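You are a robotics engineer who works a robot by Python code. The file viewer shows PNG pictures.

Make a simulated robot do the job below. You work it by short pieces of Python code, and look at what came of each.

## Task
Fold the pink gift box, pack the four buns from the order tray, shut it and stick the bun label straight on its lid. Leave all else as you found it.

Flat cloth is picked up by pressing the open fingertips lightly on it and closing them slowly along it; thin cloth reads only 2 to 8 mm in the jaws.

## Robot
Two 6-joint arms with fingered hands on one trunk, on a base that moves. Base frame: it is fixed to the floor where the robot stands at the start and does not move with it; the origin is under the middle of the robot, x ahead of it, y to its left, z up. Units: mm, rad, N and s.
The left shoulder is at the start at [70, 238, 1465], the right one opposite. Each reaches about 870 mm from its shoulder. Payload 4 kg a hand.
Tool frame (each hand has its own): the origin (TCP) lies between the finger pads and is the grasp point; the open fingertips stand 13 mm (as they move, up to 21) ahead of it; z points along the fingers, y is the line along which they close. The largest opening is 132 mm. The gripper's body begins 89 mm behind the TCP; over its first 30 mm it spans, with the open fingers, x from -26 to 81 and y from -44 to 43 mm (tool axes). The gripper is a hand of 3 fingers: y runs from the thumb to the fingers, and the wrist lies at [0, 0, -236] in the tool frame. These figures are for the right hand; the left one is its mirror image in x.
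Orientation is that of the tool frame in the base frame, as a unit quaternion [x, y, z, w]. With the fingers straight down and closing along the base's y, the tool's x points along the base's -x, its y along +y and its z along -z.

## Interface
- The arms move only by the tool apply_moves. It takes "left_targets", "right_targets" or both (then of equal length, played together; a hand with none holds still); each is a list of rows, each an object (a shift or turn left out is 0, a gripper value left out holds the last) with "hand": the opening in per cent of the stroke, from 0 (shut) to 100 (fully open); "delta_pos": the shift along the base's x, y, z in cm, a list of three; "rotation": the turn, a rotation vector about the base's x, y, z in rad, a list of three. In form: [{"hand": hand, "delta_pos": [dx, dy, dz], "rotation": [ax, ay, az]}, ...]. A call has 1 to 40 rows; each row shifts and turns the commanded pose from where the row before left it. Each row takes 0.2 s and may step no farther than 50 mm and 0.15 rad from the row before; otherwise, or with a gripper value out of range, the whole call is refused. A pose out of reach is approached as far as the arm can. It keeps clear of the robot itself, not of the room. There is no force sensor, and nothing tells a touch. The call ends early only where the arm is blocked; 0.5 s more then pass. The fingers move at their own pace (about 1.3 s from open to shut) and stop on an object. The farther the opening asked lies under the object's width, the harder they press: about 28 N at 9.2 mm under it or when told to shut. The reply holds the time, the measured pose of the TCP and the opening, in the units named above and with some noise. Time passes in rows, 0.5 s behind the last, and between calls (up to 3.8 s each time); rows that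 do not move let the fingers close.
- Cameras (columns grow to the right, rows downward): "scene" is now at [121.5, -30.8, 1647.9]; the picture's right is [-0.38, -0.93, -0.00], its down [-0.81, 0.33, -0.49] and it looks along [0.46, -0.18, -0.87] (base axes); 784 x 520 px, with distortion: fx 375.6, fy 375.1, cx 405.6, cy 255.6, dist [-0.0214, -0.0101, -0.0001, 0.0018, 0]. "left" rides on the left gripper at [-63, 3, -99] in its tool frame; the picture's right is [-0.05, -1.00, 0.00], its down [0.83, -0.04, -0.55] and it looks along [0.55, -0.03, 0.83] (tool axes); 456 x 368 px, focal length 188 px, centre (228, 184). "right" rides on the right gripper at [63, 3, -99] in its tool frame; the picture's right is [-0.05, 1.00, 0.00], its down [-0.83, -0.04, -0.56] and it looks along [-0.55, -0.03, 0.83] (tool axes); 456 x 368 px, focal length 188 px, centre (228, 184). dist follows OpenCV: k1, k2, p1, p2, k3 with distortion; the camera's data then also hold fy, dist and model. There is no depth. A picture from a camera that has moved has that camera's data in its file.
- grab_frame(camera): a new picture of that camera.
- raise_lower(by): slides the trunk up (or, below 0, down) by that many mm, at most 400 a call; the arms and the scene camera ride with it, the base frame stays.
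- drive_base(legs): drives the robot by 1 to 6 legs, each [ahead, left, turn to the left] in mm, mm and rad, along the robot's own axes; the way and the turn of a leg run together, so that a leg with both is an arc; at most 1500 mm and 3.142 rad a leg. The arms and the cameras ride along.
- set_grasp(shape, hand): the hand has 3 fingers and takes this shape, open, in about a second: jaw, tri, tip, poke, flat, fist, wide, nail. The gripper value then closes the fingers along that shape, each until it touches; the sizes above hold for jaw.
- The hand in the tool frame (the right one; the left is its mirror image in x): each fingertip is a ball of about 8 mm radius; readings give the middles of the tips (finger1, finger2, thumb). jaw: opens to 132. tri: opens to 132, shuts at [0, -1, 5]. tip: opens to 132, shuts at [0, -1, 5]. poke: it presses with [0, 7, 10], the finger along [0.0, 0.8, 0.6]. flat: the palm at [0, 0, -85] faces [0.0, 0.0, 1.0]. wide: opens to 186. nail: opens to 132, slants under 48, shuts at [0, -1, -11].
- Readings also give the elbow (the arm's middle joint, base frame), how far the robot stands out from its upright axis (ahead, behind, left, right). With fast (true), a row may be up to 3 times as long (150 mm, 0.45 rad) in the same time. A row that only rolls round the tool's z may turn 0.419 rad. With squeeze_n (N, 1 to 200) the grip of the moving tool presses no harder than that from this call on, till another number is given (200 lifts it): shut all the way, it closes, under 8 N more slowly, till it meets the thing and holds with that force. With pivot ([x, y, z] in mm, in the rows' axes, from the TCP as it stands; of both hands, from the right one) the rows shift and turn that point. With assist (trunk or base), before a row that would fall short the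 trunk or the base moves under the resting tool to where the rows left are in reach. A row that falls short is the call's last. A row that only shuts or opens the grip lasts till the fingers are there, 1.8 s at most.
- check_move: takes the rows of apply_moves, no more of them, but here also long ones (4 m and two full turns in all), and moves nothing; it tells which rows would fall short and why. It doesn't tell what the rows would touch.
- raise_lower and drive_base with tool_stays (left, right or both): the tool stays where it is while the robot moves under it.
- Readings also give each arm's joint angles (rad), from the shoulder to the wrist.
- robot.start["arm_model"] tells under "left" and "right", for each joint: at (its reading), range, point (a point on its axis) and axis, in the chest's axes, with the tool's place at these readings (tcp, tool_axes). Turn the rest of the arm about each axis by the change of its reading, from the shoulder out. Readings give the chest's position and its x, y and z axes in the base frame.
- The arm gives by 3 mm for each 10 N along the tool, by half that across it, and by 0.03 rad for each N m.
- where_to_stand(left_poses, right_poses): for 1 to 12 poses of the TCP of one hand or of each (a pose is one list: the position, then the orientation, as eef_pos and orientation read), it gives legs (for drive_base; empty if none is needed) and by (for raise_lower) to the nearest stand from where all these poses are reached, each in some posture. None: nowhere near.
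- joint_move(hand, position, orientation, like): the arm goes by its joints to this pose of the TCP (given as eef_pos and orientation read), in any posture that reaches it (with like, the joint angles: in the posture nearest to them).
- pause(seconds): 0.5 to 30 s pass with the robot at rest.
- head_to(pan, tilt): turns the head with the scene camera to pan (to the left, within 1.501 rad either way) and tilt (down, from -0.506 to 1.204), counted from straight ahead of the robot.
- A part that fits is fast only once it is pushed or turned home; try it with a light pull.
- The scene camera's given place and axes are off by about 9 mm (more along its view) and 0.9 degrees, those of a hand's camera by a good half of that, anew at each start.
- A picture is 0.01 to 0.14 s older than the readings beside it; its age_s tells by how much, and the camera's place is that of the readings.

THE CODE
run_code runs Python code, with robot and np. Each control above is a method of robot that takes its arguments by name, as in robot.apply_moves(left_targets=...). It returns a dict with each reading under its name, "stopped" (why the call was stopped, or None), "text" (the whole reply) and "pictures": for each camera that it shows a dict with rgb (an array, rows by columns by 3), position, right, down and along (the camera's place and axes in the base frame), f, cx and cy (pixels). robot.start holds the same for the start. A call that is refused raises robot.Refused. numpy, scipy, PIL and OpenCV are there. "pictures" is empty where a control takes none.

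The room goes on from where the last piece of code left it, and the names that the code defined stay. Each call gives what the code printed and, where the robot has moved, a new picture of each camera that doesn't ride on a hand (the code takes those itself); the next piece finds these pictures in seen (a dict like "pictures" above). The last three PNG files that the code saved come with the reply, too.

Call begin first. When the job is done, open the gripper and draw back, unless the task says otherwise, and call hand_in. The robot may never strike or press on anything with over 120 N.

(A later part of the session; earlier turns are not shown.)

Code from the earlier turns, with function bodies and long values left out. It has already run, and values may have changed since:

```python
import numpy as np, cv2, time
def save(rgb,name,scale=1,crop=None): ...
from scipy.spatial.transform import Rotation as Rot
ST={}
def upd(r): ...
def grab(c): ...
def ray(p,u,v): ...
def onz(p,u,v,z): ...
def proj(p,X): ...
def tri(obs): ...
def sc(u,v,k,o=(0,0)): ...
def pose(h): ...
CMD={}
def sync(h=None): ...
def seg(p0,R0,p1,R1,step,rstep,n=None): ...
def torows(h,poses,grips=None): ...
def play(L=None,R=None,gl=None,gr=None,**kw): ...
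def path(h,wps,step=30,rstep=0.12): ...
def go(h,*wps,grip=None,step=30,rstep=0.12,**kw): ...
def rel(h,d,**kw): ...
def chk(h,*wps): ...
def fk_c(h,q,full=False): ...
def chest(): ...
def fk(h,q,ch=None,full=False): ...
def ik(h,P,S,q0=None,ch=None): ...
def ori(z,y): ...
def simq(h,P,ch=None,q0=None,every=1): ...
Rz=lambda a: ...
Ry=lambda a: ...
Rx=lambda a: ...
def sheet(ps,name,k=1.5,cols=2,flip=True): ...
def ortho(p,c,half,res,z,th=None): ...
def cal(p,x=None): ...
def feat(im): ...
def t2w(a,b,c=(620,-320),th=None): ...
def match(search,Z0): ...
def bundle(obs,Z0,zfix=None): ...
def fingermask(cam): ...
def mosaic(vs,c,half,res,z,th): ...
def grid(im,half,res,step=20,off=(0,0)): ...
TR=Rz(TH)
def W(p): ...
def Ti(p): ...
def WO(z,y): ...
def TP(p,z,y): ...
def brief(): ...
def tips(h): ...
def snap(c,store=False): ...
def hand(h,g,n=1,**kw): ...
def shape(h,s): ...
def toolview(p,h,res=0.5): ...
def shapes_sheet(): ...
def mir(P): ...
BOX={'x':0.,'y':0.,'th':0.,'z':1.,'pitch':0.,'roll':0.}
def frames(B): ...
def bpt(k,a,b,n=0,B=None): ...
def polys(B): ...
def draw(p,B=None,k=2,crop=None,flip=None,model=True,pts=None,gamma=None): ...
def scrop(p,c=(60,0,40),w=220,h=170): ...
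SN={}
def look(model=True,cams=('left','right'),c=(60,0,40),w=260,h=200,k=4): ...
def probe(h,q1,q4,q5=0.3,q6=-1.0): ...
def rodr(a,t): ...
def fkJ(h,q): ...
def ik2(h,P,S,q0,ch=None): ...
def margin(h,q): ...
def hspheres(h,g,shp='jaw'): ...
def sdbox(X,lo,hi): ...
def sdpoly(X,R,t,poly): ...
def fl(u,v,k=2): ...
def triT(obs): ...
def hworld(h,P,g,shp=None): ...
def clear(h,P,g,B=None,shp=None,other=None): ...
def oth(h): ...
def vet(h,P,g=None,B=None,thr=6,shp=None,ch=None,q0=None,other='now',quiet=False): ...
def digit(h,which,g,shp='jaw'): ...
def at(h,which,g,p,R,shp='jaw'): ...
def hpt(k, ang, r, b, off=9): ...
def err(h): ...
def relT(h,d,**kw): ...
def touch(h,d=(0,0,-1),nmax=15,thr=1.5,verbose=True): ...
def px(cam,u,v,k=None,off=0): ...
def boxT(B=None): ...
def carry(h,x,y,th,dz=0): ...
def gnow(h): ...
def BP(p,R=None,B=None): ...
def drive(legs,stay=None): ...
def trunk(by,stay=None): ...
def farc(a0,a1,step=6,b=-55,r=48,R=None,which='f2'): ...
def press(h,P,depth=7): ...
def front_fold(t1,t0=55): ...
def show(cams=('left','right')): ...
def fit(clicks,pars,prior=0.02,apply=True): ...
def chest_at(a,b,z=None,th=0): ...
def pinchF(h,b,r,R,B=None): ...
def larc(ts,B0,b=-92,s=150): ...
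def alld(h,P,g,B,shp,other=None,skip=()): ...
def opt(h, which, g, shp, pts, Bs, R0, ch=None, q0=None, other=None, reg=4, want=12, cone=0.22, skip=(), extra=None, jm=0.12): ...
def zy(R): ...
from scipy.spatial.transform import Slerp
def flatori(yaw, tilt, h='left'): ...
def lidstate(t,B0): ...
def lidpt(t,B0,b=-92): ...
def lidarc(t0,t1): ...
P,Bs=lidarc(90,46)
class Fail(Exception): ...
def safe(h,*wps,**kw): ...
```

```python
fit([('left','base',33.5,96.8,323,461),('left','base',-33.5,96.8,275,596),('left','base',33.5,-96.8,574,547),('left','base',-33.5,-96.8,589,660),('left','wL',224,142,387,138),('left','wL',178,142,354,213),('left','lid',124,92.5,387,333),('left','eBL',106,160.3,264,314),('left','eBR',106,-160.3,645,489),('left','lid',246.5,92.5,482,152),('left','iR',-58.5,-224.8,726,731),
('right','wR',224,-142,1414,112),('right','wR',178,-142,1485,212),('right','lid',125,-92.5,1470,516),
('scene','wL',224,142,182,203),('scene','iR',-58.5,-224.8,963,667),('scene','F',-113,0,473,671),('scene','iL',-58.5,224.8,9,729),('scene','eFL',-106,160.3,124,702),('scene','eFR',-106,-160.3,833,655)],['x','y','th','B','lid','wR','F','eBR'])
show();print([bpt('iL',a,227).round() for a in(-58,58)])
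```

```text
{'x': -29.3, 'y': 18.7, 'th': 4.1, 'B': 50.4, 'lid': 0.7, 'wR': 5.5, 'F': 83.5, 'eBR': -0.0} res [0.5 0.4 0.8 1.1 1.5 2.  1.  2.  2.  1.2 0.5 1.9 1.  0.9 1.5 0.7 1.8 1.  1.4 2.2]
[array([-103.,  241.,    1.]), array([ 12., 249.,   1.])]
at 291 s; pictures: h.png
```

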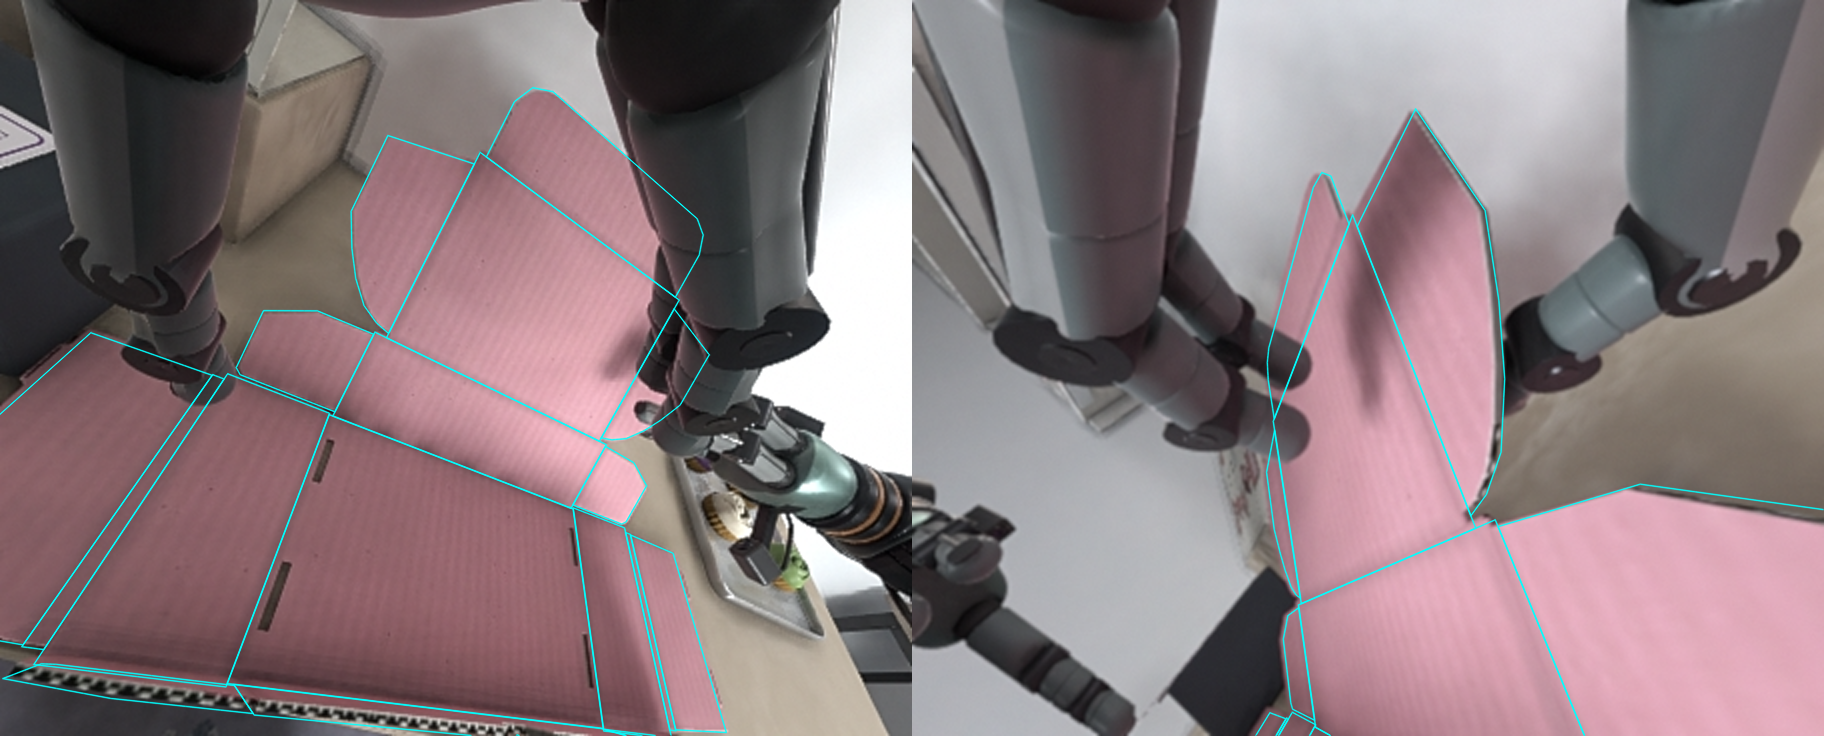

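```python
B2=dict(BOX,B=0,lid=0,wR=0)
def lidstate(t,B0): return dict(B0,B=t,lid=2,wR=6)
Rj=Rz(np.radians(-68))*WO([0,0,-1],[0,-1,0])
HJ=BP([0,194,15.3],Rj)
wl=[(HJ[0]+TR.apply([0,-40,110]),Rz(np.radians(30))*HJ[1]),(HJ[0]+[0,0,80],HJ[1]),(HJ[0]+[0,0,12],HJ[1])]
vet('left',path('left',wl,step=15),[100,80,62],thr=15)
for t in(100,120,137): print(t,{k:(round(v[0]),v[1]) for k,v in clear('left',HJ,62,lidstate(t,B2)).items() if v[0]<20})
print(chk('left',*wl)[:300])
oL=hworld('left',HJ,62)
KEY=[(45,CMD['right'][1])]
R=CMD['right'][1]
for t in(65,90,112,137):
    R,c=opt('right','th',65,'jaw',[lidpt(t,B2,-84)],[lidstate(t,B2)],R,other=oL,jm=0.2,cone=0.15)
    KEY.append((t,R));print(t,zy(R),c)
SL=Slerp([k[0] for k in KEY],Rot.concatenate([k[1] for k in KEY]))
def lidarc(t0,t1):
    ts=np.linspace(t0,t1,int(np.ceil(abs(t1-t0)/3))+1);return [at('right','th',65,lidpt(t,B2,-84),SL(min(t,137))) for t in ts],[lidstate(t,B2) for t in ts]
P,Bs=lidarc(45,137);vet('right',P,65,B=Bs,thr=12,other=oL)
```

```text
left n 18 ikerr 0.2 margin [ 1.54  0.23  0.73  2.17 -0.23  0.31] dq 0.15 qend [ 0.39  0.11  1.57  0.1  -1.96 -2.69] {'disp': (5.3, 'thM', 17), 'eFL': (7.9, 'f2D', 17), 'table': (14.3, 'f1T', 17), 'sL': (12.2, 'f2T', 17), 'pL': (12.1, 'f2T', 17), 'iL': (12.1, 'f1T', 17)}
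100 {'table': (2, 'f1T'), 'disp': (5, 'thM'), 'eFL': (7, 'f2D'), 'sL': (0, 'f2T'), 'pL': (0, 'f2T'), 'iL': (0, 'f1T')}
120 {'table': (2, 'f1T'), 'disp': (5, 'thM'), 'eFL': (7, 'f2D'), 'wL': (17, 'palm'), 'sL': (0, 'f2T'), 'pL': (0, 'f2T'), 'iL': (0, 'f1T')}
137 {'table': (2, 'f1T'), 'disp': (5, 'thM'), 'eFL': (7, 'f2D'), 'wL': (14, 'f2P'), 'sL': (0, 'f2T'), 'pL': (0, 'f2T'), 'iL': (0, 'f1T')}
left hand would fall short: row 1, 2, 3 (row 1: joint 5 at its end (1 is at the shoulder); short by 46.0 mm and 0.698 rad; another posture of the arm reaches the last pose; with assist the robot looks for a place from which the rows are in reach)
left fingertips at the last pose, as now bent (base f
65 ('z', array([ 0.03,  1.  , -0.02]), 'y', array([-0.79,  0.04,  0.61])) 5.0
90 ('z', array([-0.06,  1.  , -0.02]), 'y', array([-0.8 , -0.04,  0.6 ])) 0.4
112 ('z', array([-0.1 ,  0.99, -0.03]), 'y', array([-0.8 , -0.06,  0.6 ])) 0.2
137 ('z', array([-0.22,  0.97,  0.07]), 'y', array([-0.79, -0.22,  0.58])) 7.3
right n 32 ikerr 0.2 margin [1.64 0.2  0.2  1.27 0.19 0.2 ] dq 0.08 qend [ 0.54  0.02  0.74  1.59 -1.81 -2.8 ] {'lid': (-2.4, 'thD', 0), 'wR': (-7.9, 'thM', 0), 'armtable': (8.8, 'arm', 31), 'tuck': (-2.1, 'f2T', 28), 'eBR': (11.6, 'thM', 31)}
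at 291 s; pictures: scene
```

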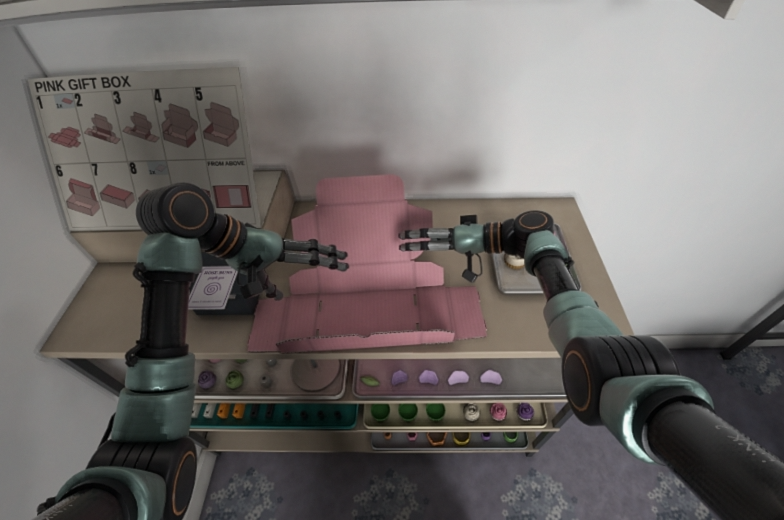

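```python
res=[]
Fs=[frames(lidstate(t,B2)) for t in(120,137)]
for a in(-45,-35,-25,-15):
  for b in(-50,-10,30,70):
    for yaw in(-110,-100,-90,-80,-70,-60,-45):
      for tilt in(30,40,50,57):
        P=at('left','ff',0,BP([a,b,9.5],B=B2),Rz(np.radians(B2['th']))*flatori(yaw,tilt),'flat')
        D,K,X=alld('left',P,0,Fs[1],'flat')
        up=min(D[K.index(k)].min() for k in('lid','wL','tuck','B','eBL'));fr=min(D[K.index(k)].min() for k in('F','eFL','disp','label'))
        if fr>4: res.append((round(up,1),round(fr,1),a,b,yaw,tilt))
res.sort(reverse=True)
for b in(-50,-10,30,70): print([r for r in res if r[3]==b][:4])
```

```text
[(np.float64(-9.4), np.float64(11.3), -25, -50, -110, 40), (np.float64(-9.7), np.float64(8.6), -15, -50, -100, 40), (np.float64(-9.8), np.float64(24.9), -15, -50, -90, 30), (np.float64(-10.0), np.float64(18.9), -25, -50, -100, 30)]
[(np.float64(-9.4), np.float64(11.3), -25, -10, -110, 40), (np.float64(-9.7), np.float64(8.6), -15, -10, -100, 40), (np.float64(-9.8), np.float64(24.9), -15, -10, -90, 30), (np.float64(-10.0), np.float64(18.9), -25, -10, -100, 30)]
[(np.float64(-8.2), np.float64(12.3), -15, 30, -100, 40), (np.float64(-8.4), np.float64(14.3), -15, 30, -110, 50), (np.float64(-8.7), np.float64(15.2), -25, 30, -110, 40), (np.float64(-9.3), np.float64(20.1), -15, 30, -110, 40)]
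[(np.float64(2.2), np.float64(10.8), -25, 70, -80, 57), (np.float64(-1.5), np.float64(13.0), -15, 70, -80, 57), (np.float64(-2.1), np.float64(4.3), -35, 70, -80, 50), (np.float64(-5.7), np.float64(4.7), -15, 70, -70, 50)]
at 291 s; pictures: none, as the robot has not moved
```

```python
def vsafe(h,*wps,g=None,thr=2,ignore=(),step=20,rstep=0.1,B=None,**kw):
    P=path(h,wps,step,rstep)
    gg=None if g is None else [gnow(h)+(g-gnow(h))*min(1,(i+1)*15/max(1e-6,abs(g-gnow(h)))) for i in range(len(P))]
    m,e,worst,q=vet(h,P,gg,thr=max(thr,6),B=B)
    bad={k:v for k,v in worst.items() if v[0]<thr and k not in ignore}
    if bad: raise Fail(str(bad))
    return safe(h,*wps,grip=g,step=step,rstep=rstep,**kw)
print(tips('right').round())
vsafe('right',CMD['right'][0]+TR.apply([5,-85,22]),ignore=('wR','lid'))
R0=CMD['right'][1]
vsafe('right',(W([20,-215,190]),Rot.from_rotvec(R0.apply([0,0,1])*0.9)*R0))
R0=CMD['right'][1];print(zy(R0));brief()
vsafe('left',TP([-30,200,200],[0.45,-0.55,-0.7],[0.1,-0.75,0.65]))
brief()
```

```text
[[ 70. -54.  98.]
 [ 87. -53. 113.]
 [116. -75.  59.]]
right n 5 ikerr 0.0 margin [1.89 0.3  0.29 1.44 0.57 0.59] dq 0.03 qend [ 0.77  0.13  0.64  1.42 -1.44 -2.4 ] {}
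right n 9 ikerr 0.0 margin [1.59 0.43 0.43 1.25 0.49 0.77] dq 0.16 qend [ 0.44  0.35  1.38  1.61 -1.51 -1.08] {}
('z', array([ 0.19,  0.95, -0.26]), 'y', array([0.24, 0.21, 0.95]))
l [-28.  110.5 130.1] z [ 0.2  -0.5  -0.85] y [ 0.1  -0.85  0.52] w 131.5 err [2.  0.5 0.1] 0.004 j [ 0.37  0.2   1.82  0.77 -1.88 -1.12]
r [  20.  -214.5  188.7] z [ 0.19  0.95 -0.26] y [0.25 0.21 0.95] w 46.2 err [-0.   0.5 -1.3] 0.003 j [ 0.43  0.35  1.4   1.61 -1.51 -1.07]
left n 6 ikerr 0.0 margin [1.36 0.47 0.54 1.58 0.18 1.92] dq 0.12 qend [ 0.21  0.76  1.97  1.28 -1.37 -0.93] {}
l [-28.3 200.8 201.5] z [ 0.45 -0.55 -0.7 ] y [ 0.1  -0.75  0.65] w 131.5 err [1.7 0.8 1.5] 0.004 j [ 0.21  0.78  1.98  1.3  -1.36 -0.92]
r [  19.8 -214.8  189.8] z [ 0.19  0.95 -0.26] y [0.24 0.21 0.95] w 46.2 err [-0.2  0.2 -0.2] 0.002 j [ 0.43  0.35  1.4   1.61 -1.51 -1.07]
at 296 s; pictures: scene
```

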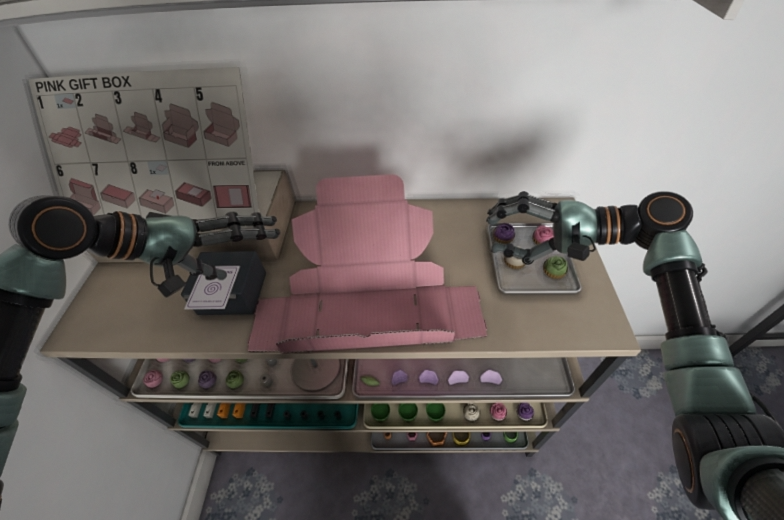

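```python
def panelpinch(h,pan,a,b,zl,yl,B,n=0):
    R,t=frames(B)[pan];S=TR*Rot.from_matrix(R)*ori(zl,yl)
    return (W(R@[a,b,n]+t)-S.apply([0,0,4.5]),S)
def lidpin(t,tilt=20,pit=0,s=152,b=-76,B0=None):
    B=dict(B0 or BOX,B=t)
    z=np.array([-np.sin(np.radians(tilt)),np.cos(np.radians(tilt)),0]);y=np.array([0,0,-1.])
    c,s_=np.cos(np.radians(pit)),np.sin(np.radians(pit))
    return panelpinch('right','lid',s,b,c*z+s_*y,c*y-s_*z,B),B
for ca,cz in[(-500,400),(-480,400),(-480,370)]:
  for tilt,pit in[(20,0),(25,-5),(15,5)]:
    ch=chest_at(ca,-50,cz);PB=[lidpin(t,tilt,pit) for t in np.arange(50,140,4)]
    print(ca,cz,tilt,pit,end=' ');vet('right',[p for p,_ in PB],5,B=[b for _,b in PB],ch=ch,thr=15,other=None,q0=[.7,0,0,.8,1.3,-1.4,.8])
```

```text
-500 400 20 0 right n 23 ikerr 63.0 margin [ 1.2   0.15 -0.1   1.55  0.25  2.36] dq 0.22 qend [ 0.05  0.01  1.71  1.32 -1.43 -0.64] {'B': (11.1, 'f2T', 0), 'lid': (-2.0, 'thT', 21), 'wR': (5.2, 'thD', 22), 'eFR': (14.7, 'thP', 22)}
-500 400 25 -5 right n 23 ikerr 105.0 margin [ 1.21  0.12 -0.1   1.71  0.18  2.46] dq 0.28 qend [ 0.06 -0.02  1.79  1.15 -1.48 -0.54] {'B': (11.2, 'f2T', 22), 'lid': (-2.2, 'thT', 22), 'wR': (4.3, 'thD', 0)}
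-500 400 15 5 right n 23 ikerr 0.1 margin [1.2  0.16 0.16 1.39 0.33 2.25] dq 0.16 qend [ 0.05  0.02  1.62  1.47 -1.4  -0.75] {'B': (11.0, 'f2T', 22), 'lid': (-1.9, 'thT', 0), 'wR': (6.1, 'thD', 0), 'eFR': (12.0, 'palm', 22)}
-480 400 20 0 right n 23 ikerr 0.1 margin [ 1.14  0.14 -0.03  1.55  0.22  2.37] dq 0.27 qend [-0.01  0.01  1.78  1.32 -1.43 -0.64] {'B': (11.1, 'f2T', 0), 'lid': (-2.0, 'thT', 21), 'wR': (5.2, 'thD', 22), 'eFR': (14.7, 'thP', 22)}
-480 400 25 -5 right n 23 ikerr 75.2 margin [ 1.15  0.12 -0.1   1.69  0.15  2.47] dq 0.29 qend [ 0.   -0.03  1.86  1.15 -1.49 -0.54] {'B': (11.2, 'f2T', 22), 'lid': (-2.2, 'thT', 22), 'wR': (4.3, 'thD', 0)}
-480 400 15 5 right n 23 ikerr 0.0 margin [1.14 0.16 0.41 1.39 0.3  2.26] dq 0.11 qend [-0.01  0.02  1.69  1.47 -1.4  -0.74] {'B': (11.0, 'f2T', 22), 'lid': (-1.9, 'thT', 0), 'wR': (6.1, 'thD', 0), 'eFR': (12.0, 'palm', 22)}
-480 370 20 0 right n 23 ikerr 0.0 margin [1.16 0.15 0.25 1.56 0.19 2.44] dq 0.15 qend [ 0.    0.01  1.86  1.3  -1.45 -0.54] {'B': (11.1, 'f2T', 0), 'lid': (-2.0, 'thT', 21), 'wR': (5.2, 'thD', 22), 'eFR': (14.7, 'thP', 22)}
-480 370 25 -5 right n 23 ikerr 52.0 margin [ 1.18  0.12 -0.1   1.67  0.11  2.54] dq 0.34 qend [ 0.02 -0.03  1.93  1.14 -1.53 -0.45] {'B': (11.2, 'f2T', 22), 'lid': (-2.2, 'thT', 22), 'wR': (4.3, 'thD', 0)}
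-480 370 15 5 right n 23 ikerr 0.2 margin [1.15 0.16 0.54 1.41 0.27 2.32] dq 0.09 qend [-0.    0.03  1.78  1.46 -1.41 -0.65] {'B': (11.0, 'f2T', 22), 'lid': (-1.9, 'thT', 0), 'wR': (6.1, 'thD', 0), 'eFR': (12.0, 'palm', 22)}
at 296 s; pictures: none, as the robot has not moved
```

```python
ch=chest_at(-485,-50,380)
PKL=TP([10,190,190],[0.45,-0.68,-0.58],[0.2,-0.55,0.8])
vet('left',[PKL],100,ch=ch,thr=40);vet('right',[CMD['right']],35,ch=ch,thr=40)
vsafe('left',PKL)
if not drive([[74,18,0]],stay='both'): raise Fail('drive')
if not trunk(-75,stay='both'): raise Fail('trunk')
brief();look(c=(20,0,60),h=240,w=300,k=3.5)
```

```text
left n 1 ikerr 0.0 margin [1.26 1.25 0.4  1.23 0.94 2.34] dq 0 qend [ 0.1   1.07  2.12  1.63 -1.07 -0.66] {}
right n 1 ikerr 0.0 margin [1.43 0.74 0.72 1.04 0.61 2.17] dq 0 qend [ 0.27  0.58  1.8   1.82 -1.4  -0.83] {}
left n 3 ikerr 0.0 margin [1.4  0.82 0.62 1.5  0.63 2.06] dq 0.08 qend [ 0.3   0.63  1.75  1.37 -1.34 -0.94] {}
chest [-486.  -49.  454.] [27.2, -320.7, -0.089]
chest [-486.  -49.  382.]
l [ 11.8 191.7 192.9] z [ 0.45 -0.68 -0.58] y [ 0.2  -0.55  0.81] w 131.5 err [0. 0. 0.] 0.0 j [ 0.12  1.05  2.11  1.63 -1.09 -0.66]
r [  21.  -214.6  189.4] z [ 0.19  0.95 -0.26] y [0.24 0.21 0.95] w 46.2 err [0. 0. 0.] 0.0 j [ 0.26  0.6   1.81  1.83 -1.39 -0.83]
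at 304 s; pictures: scene, s.png, h.png
```

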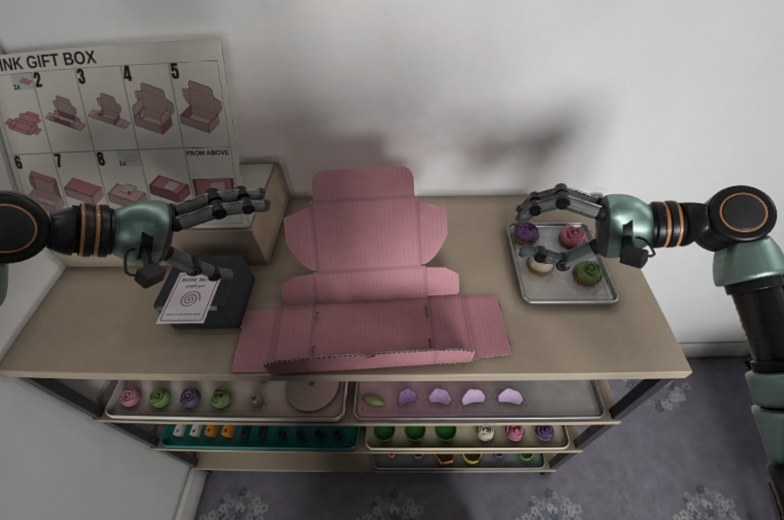

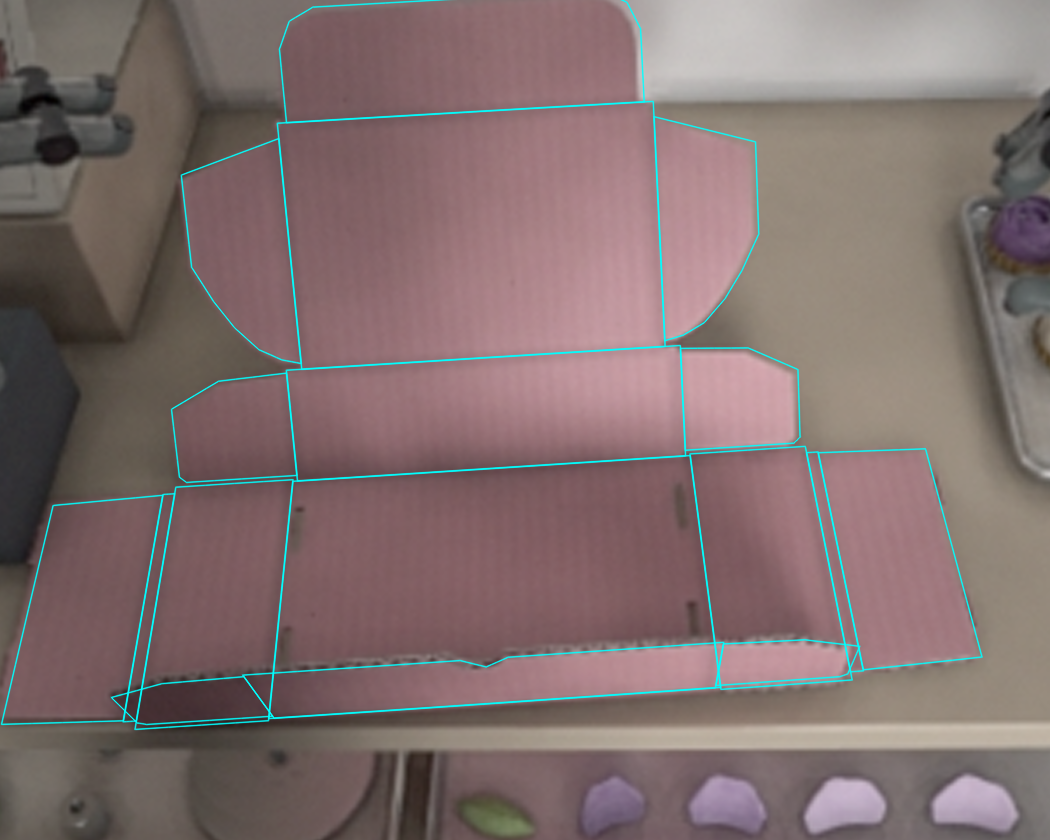

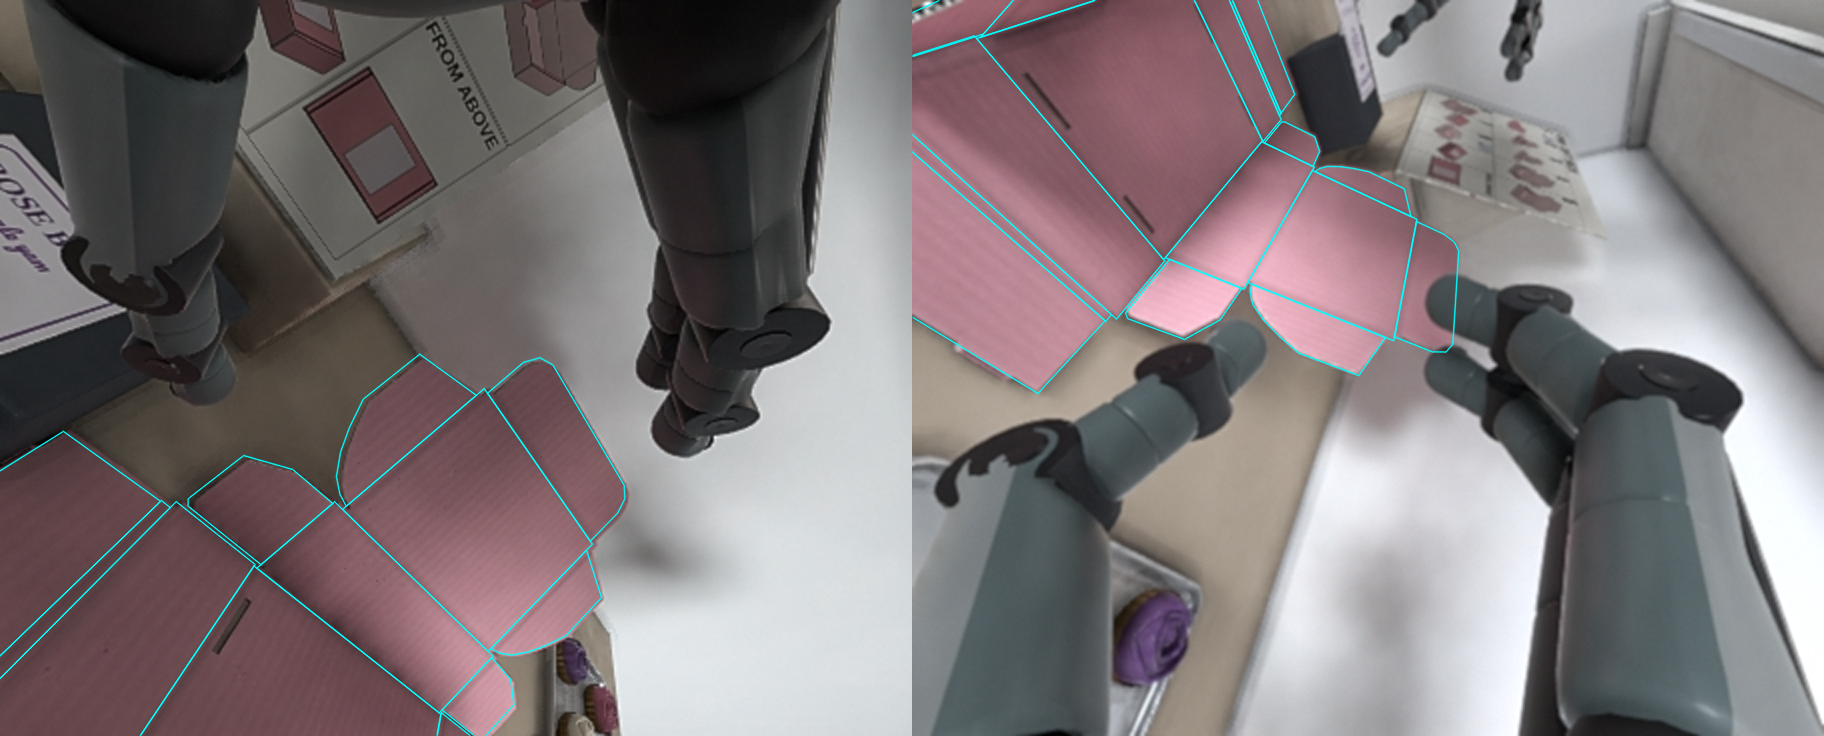

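```python
PP,_=lidpin(BOX['B'],18,3)
zdir=PP[1].apply([0,0,1])
R0=CMD['right'][1]
mid=(W([60,-190,170]),Slerp([0,1],Rot.concatenate([R0,PP[1]]))(0.7))
vsafe('right',mid,(PP[0]-zdir*90,PP[1]),g=25,thr=5)
vsafe('right',PP,thr=0,step=15)
hand('right',0,squeeze_n=28);hand('right',0,2)
brief();look(c=(20,0,60),h=240,w=300,k=3.5)
```

```text
right n 20 ikerr 0.1 margin [1.45 0.47 0.12 1.06 0.11 2.27] dq 0.26 qend [ 0.97  0.13  0.47  1.32 -1.86  0.47] {}
right n 6 ikerr 0.0 margin [1.96 0.29 0.21 1.54 0.16 2.42] dq 0.04 qend [ 0.81 -0.01  0.71  1.27 -1.76  0.58] {}
l [ 12.2 192.7 191.1] z [ 0.45 -0.68 -0.58] y [ 0.2  -0.55  0.81] w 131.5 err [ 0.4  0.9 -1.8] 0.0 j [ 0.12  1.06  2.11  1.63 -1.09 -0.66]
r [ 98.1 -53.3  69.6] z [-0.22  0.94 -0.27] y [ 0.79  0.01 -0.62] w 0.2 err [ 1.5 -0.5 -0.8] 0.001 j [ 0.78 -0.01  0.75  1.27 -1.77  0.6 ]
at 314 s; pictures: scene, s.png, h.png
```

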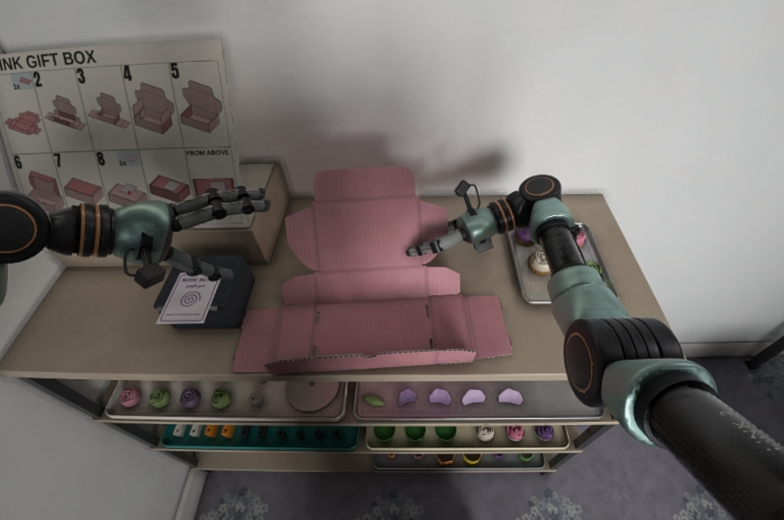

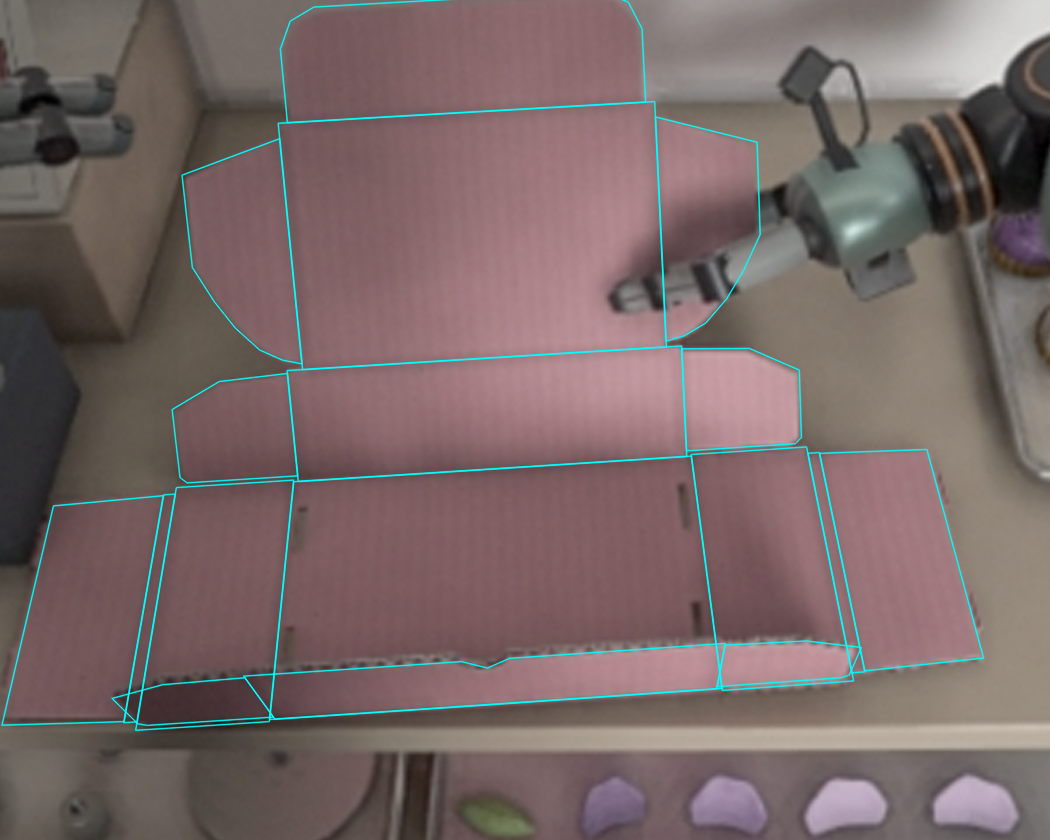

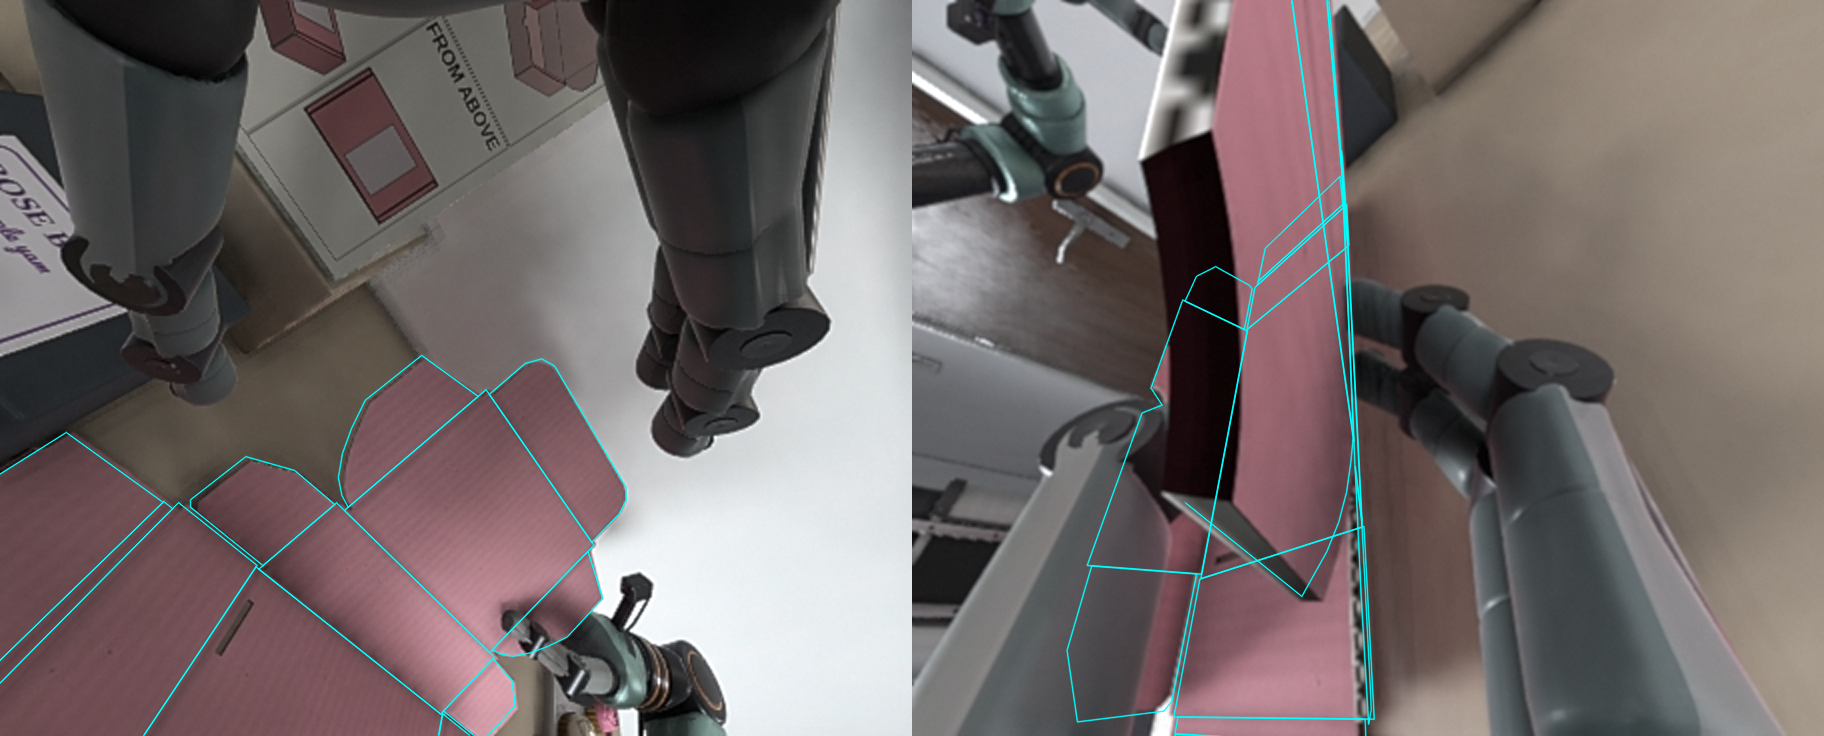

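```python
go('right',carry('right',-20,3,4.1,0.5),step=4);BOX.update(x=-20,y=3)
def lidturn(t0,t1,sq=1.8):
    ts=np.linspace(t0,t1,int(np.ceil(abs(t1-t0)/3))+1)[1:]
    return [lidpin(t,18,3,s=152-np.interp(t,[62,85],[0,sq]))[0] for t in ts]
P=lidturn(BOX['B'],100);print(chk('right',*P)[:60])
play(R=P);BOX['B']=100;brief();look(c=(20,0,60),h=240,w=300,k=3.5,cams=('left',))
```

```text
every row is in reach
right fingertips at the last pose, as 
l [ 11.1 192.4 191. ] z [ 0.45 -0.68 -0.58] y [ 0.2  -0.56  0.81] w 131.5 err [-0.8  0.6 -1.9] 0.002 j [ 0.12  1.05  2.11  1.63 -1.09 -0.66]
r [ 33.7 -74.2  89.4] z [ 0.05  0.95 -0.29] y [0.98 0.01 0.2 ] w 0.5 err [-0.1 -0.5  2. ] 0.009 j [ 0.32  0.05  1.58  1.32 -1.61  0.12]
at 319 s; pictures: scene, s.png, h.png
```

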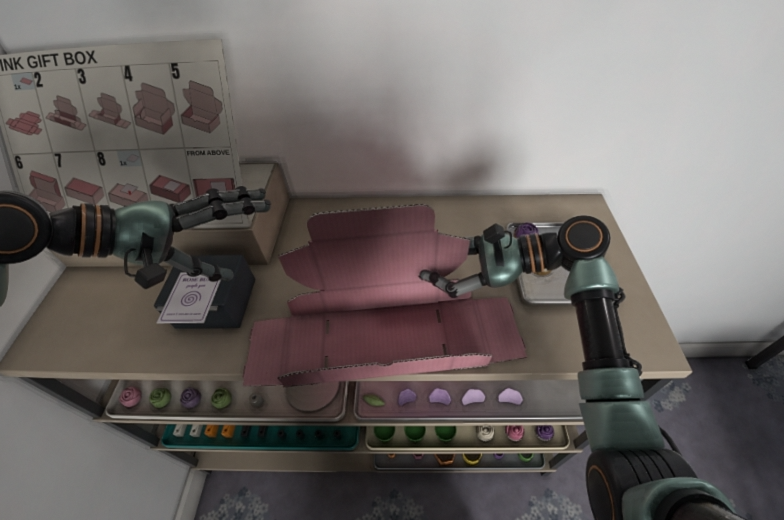

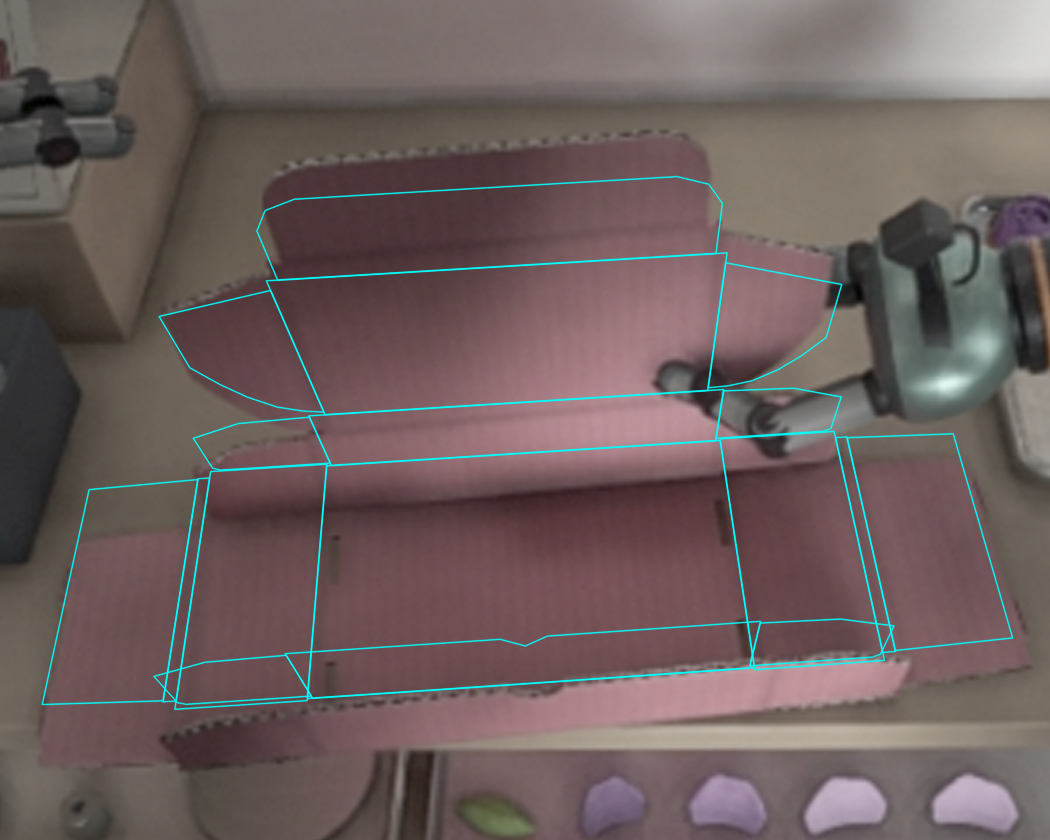

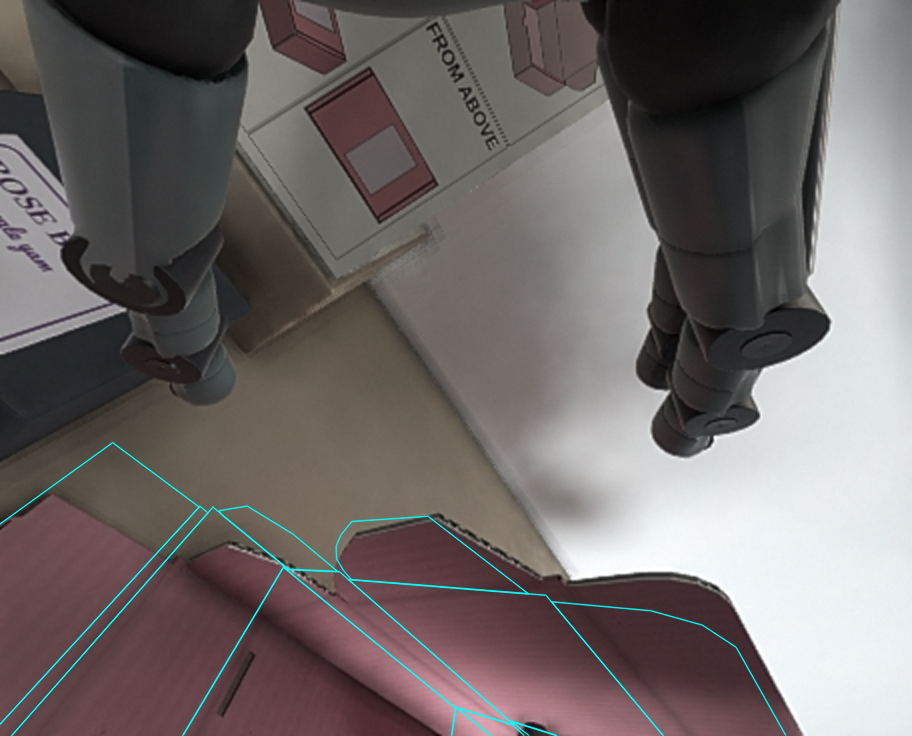

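```python
BOX.update(x=-45,B=85)
fit([('left','base',33.5,96.8,237,683),('left','iL',58.5,224.8,52,495),('left','wL',224,142,437,517),('left','lid',246.5,92.5,562,578),('left','eBL',106,160.3,230,545),
('scene','wL',224,142,160,312),('scene','iR',-58.5,-224.8,1033,666),('scene','iR',58.5,-224.8,970,455),('scene','F',-113,0,535,695),('scene','iL',-58.5,224.8,40,763),('scene','iL',58.5,224.8,80,540),('scene','eFL',-106,160.3,163,742),('scene','base',33.5,-96.8,723,523),('scene','base',33.5,96.8,335,560),('scene','tuck',301,-70,680,132),('scene','tuck',301,70,300,163)],['x','y','z','th','pitch','roll','B','lid','F'])
print(bpt('base',64,-76).round(1),bpt('base',64,76).round(1),bpt('lid',152,-76).round(1),tips('right').round(1),ST['right_fingertips'])
save(draw(SN['scene'],k=3.5,crop=SN['crop']),'s.png')
```

```text
{'x': -43.9, 'y': -3.4, 'z': 4.0, 'th': 6.0, 'pitch': 0.1, 'roll': -0.2, 'B': 85.2, 'lid': 7.8, 'F': 82.5} res [1.  0.6 1.9 3.3 2.9 1.1 1.4 0.9 2.3 1.5 0.4 1.6 1.5 0.5 0.7 0.3]
[ 27.6 -72.4   4.1] [11.8 78.8  3.6] [ 31.2 -71.8  91.8] [[ 37.6 -66.1 100.4]
 [ 39.9 -73.   78.3]
 [ 27.1 -71.1  87. ]] [[11.9, 6.2, 4.7], [-11.3, 3.9, 4.7], [0.0, -6.9, 3.3]]
at 319 s; pictures: s.png
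```

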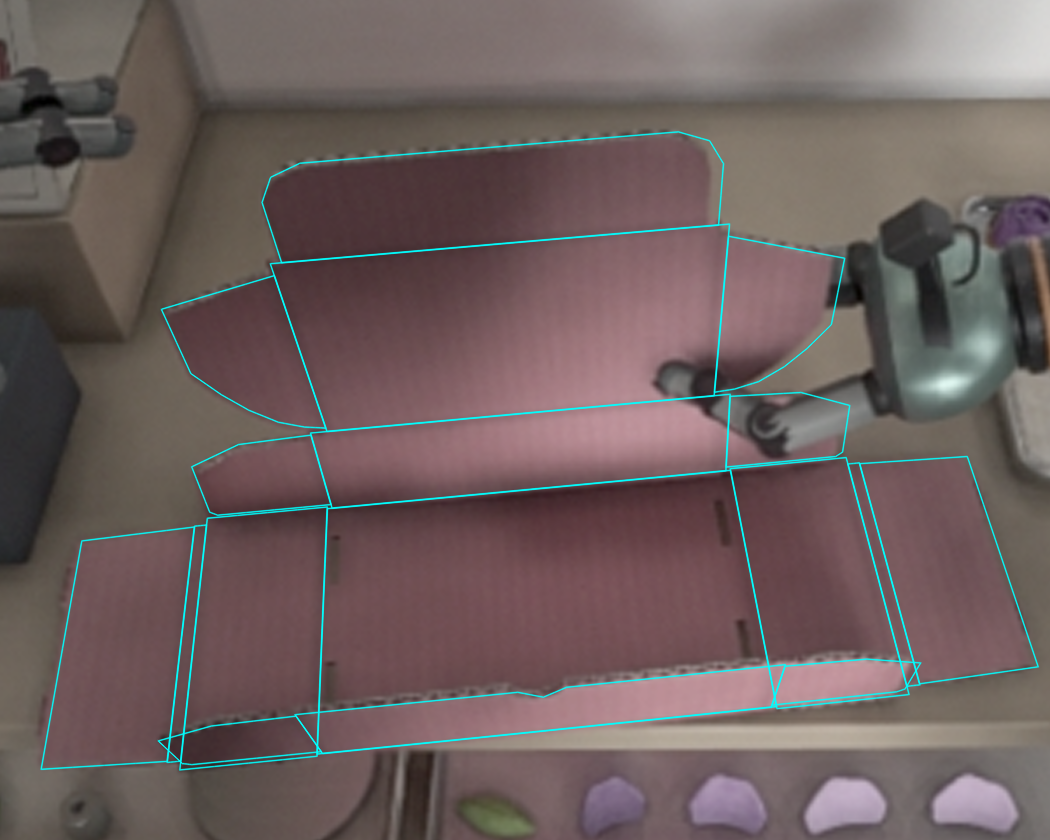

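```python
relT('right',[22,0,0],step=4);BOX['x']+=22
for i in range(4):
    relT('right',[0,0,-1]);print(err('right').round(1),tips('right')[:,2].round(1))
BOX['z']=1.2
def about(h,pt,ax,deg,step=3,pull=0):
    p,R=CMD[h];pt=W(pt);ax=TR.apply(ax);n=int(np.ceil(abs(deg)/step));P=[]
    for i in range(1,n+1):
        D=Rot.from_rotvec(ax*np.radians(deg)*i/n);P.append((pt+D.apply(p-pt),D*R))
    return P
def backaxis(): return bpt('base',64,0),boxT()[1].apply([0,-1,0])
P=about('right',*backaxis(),25);print(chk('right',*P)[:60])
play(R=P);BOX['B']+=25;brief();look(c=(20,0,60),h=240,w=300,k=3.5,cams=('left',))
```

```text
[-1.2 -0.4  1.6] [99.5 75.6 85.7]
[-1.2 -0.2  2.4] [99.5 75.4 85.5]
[-1.  -0.2  3.3] [99.4 75.3 85.4]
[-0.4  0.8  4.6] [99.7 75.6 85.7]
every row is in reach
right fingertips at the last pose, as 
l [  9.9 191.5 191. ] z [ 0.45 -0.68 -0.58] y [ 0.2  -0.56  0.81] w 131.5 err [-1.9 -0.2 -1.9] 0.002 j [ 0.12  1.04  2.11  1.63 -1.1  -0.66]
r [ 20.8 -76.7  85.6] z [ 0.16  0.97 -0.2 ] y [ 0.8  -0.01  0.6 ] w 0.5 err [0.2 0.7 7.4] 0.012 j [ 0.18  0.08  1.67  1.41 -1.46 -0.34]
at 324 s; pictures: scene, s.png, h.png
```

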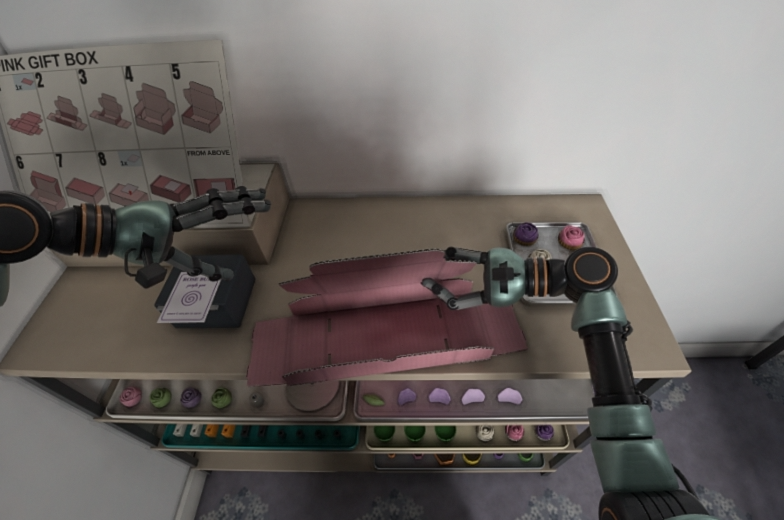

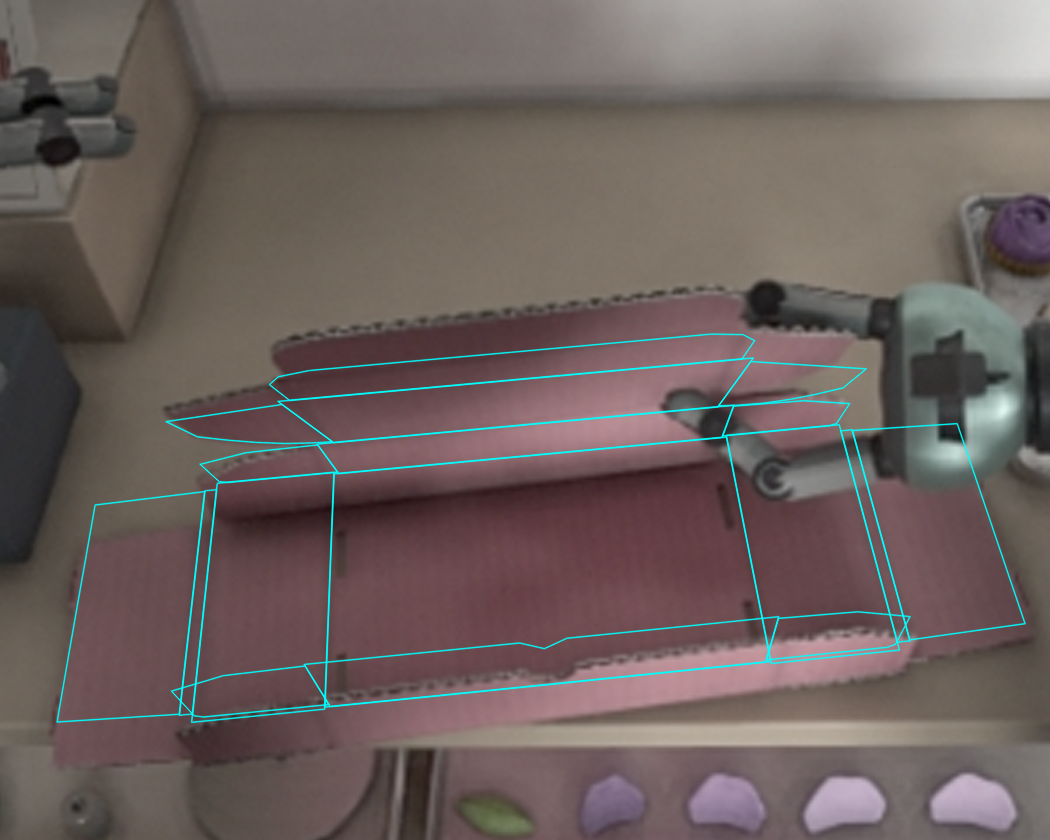

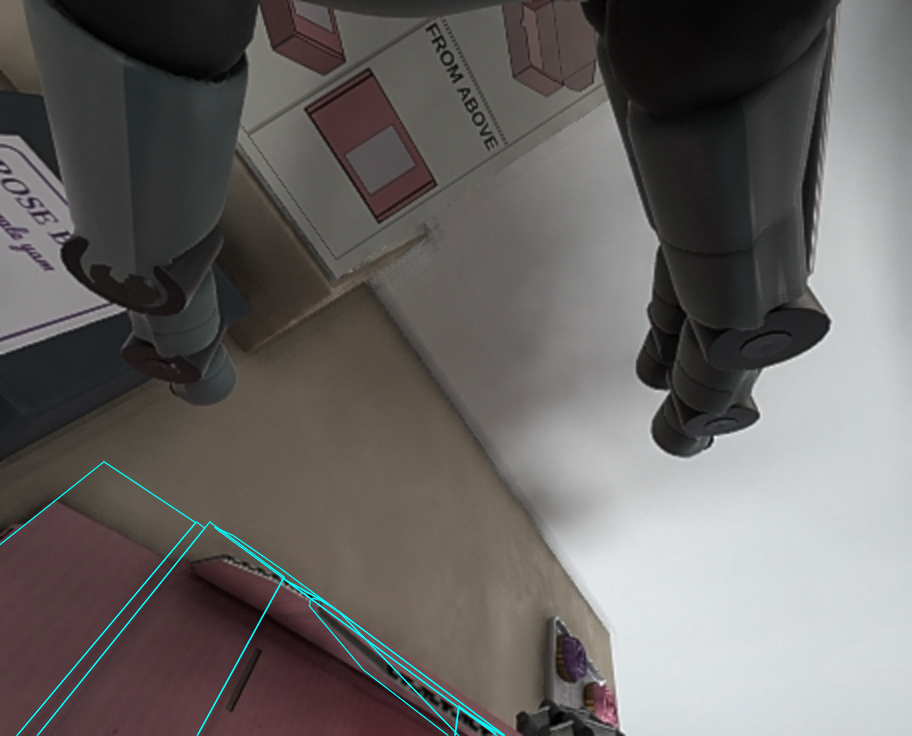

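```python
BOX.update(x=-40,B=95,lid=15)
fit([('left','base',33.5,96.8,244,680),('left','iL',58.5,224.8,60,502),('left','eBL',106,160.3,222,557),('left','eBL',68,160.3,192,563),
('scene','wL',224,142,164,410),('scene','iR',-58.5,-224.8,1033,638),('scene','F',-113,0,553,680),('scene','iL',-58.5,224.8,55,764),('scene','iL',58.5,224.8,88,543),('scene','eFL',-106,160.3,178,735),('scene','base',33.5,-96.8,726,506),('scene','base',33.5,96.8,342,553),('scene','tuck',301,-70,715,290),('scene','tuck',301,70,303,335)],['x','y','z','th','B','lid','F'])
print(bpt('base',64,-76).round(1),bpt('lid',152,-76).round(1),tips('right').round(1),ST['right_fingertips'],Ti(ST['chest position']))
save(draw(SN['scene'],k=3.5,crop=SN['crop']),'s.png')
for i in range(4):
    relT('right',[0,0,1]);print(err('right').round(1),tips('right')[:,2].round(1))
```

```text
{'x': -38.7, 'y': -7.6, 'z': 4.1, 'th': 7.7, 'B': 97.0, 'lid': 16.9, 'F': 82.9} res [0.6 1.5 0.6 1.5 0.2 2.4 1.1 1.2 0.6 1.1 1.6 0.6 0.2 2.5]
[ 34.9 -74.4   4.1] [ 16.2 -76.6  89.2] [[ 21.4 -68.7  99.2]
 [ 32.9 -74.9  78.4]
 [ 16.4 -75.6  81.7]] [[12.3, 8.5, 5.1], [-12.1, 5.4, 5.0], [-0.2, -5.9, 1.1]] [-488.8   -48.77  380.7 ]
[0.7 0.6 6.4] [99.2 78.4 81.7]
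[0.6 0.6 5.6] [99.4 78.6 81.9]
[0.6 0.6 4.6] [99.4 78.6 81.9]
[ 1.1 -0.9  4.4] [100.2  79.4  82.7]
at 326 s; pictures: scene, s.png
```

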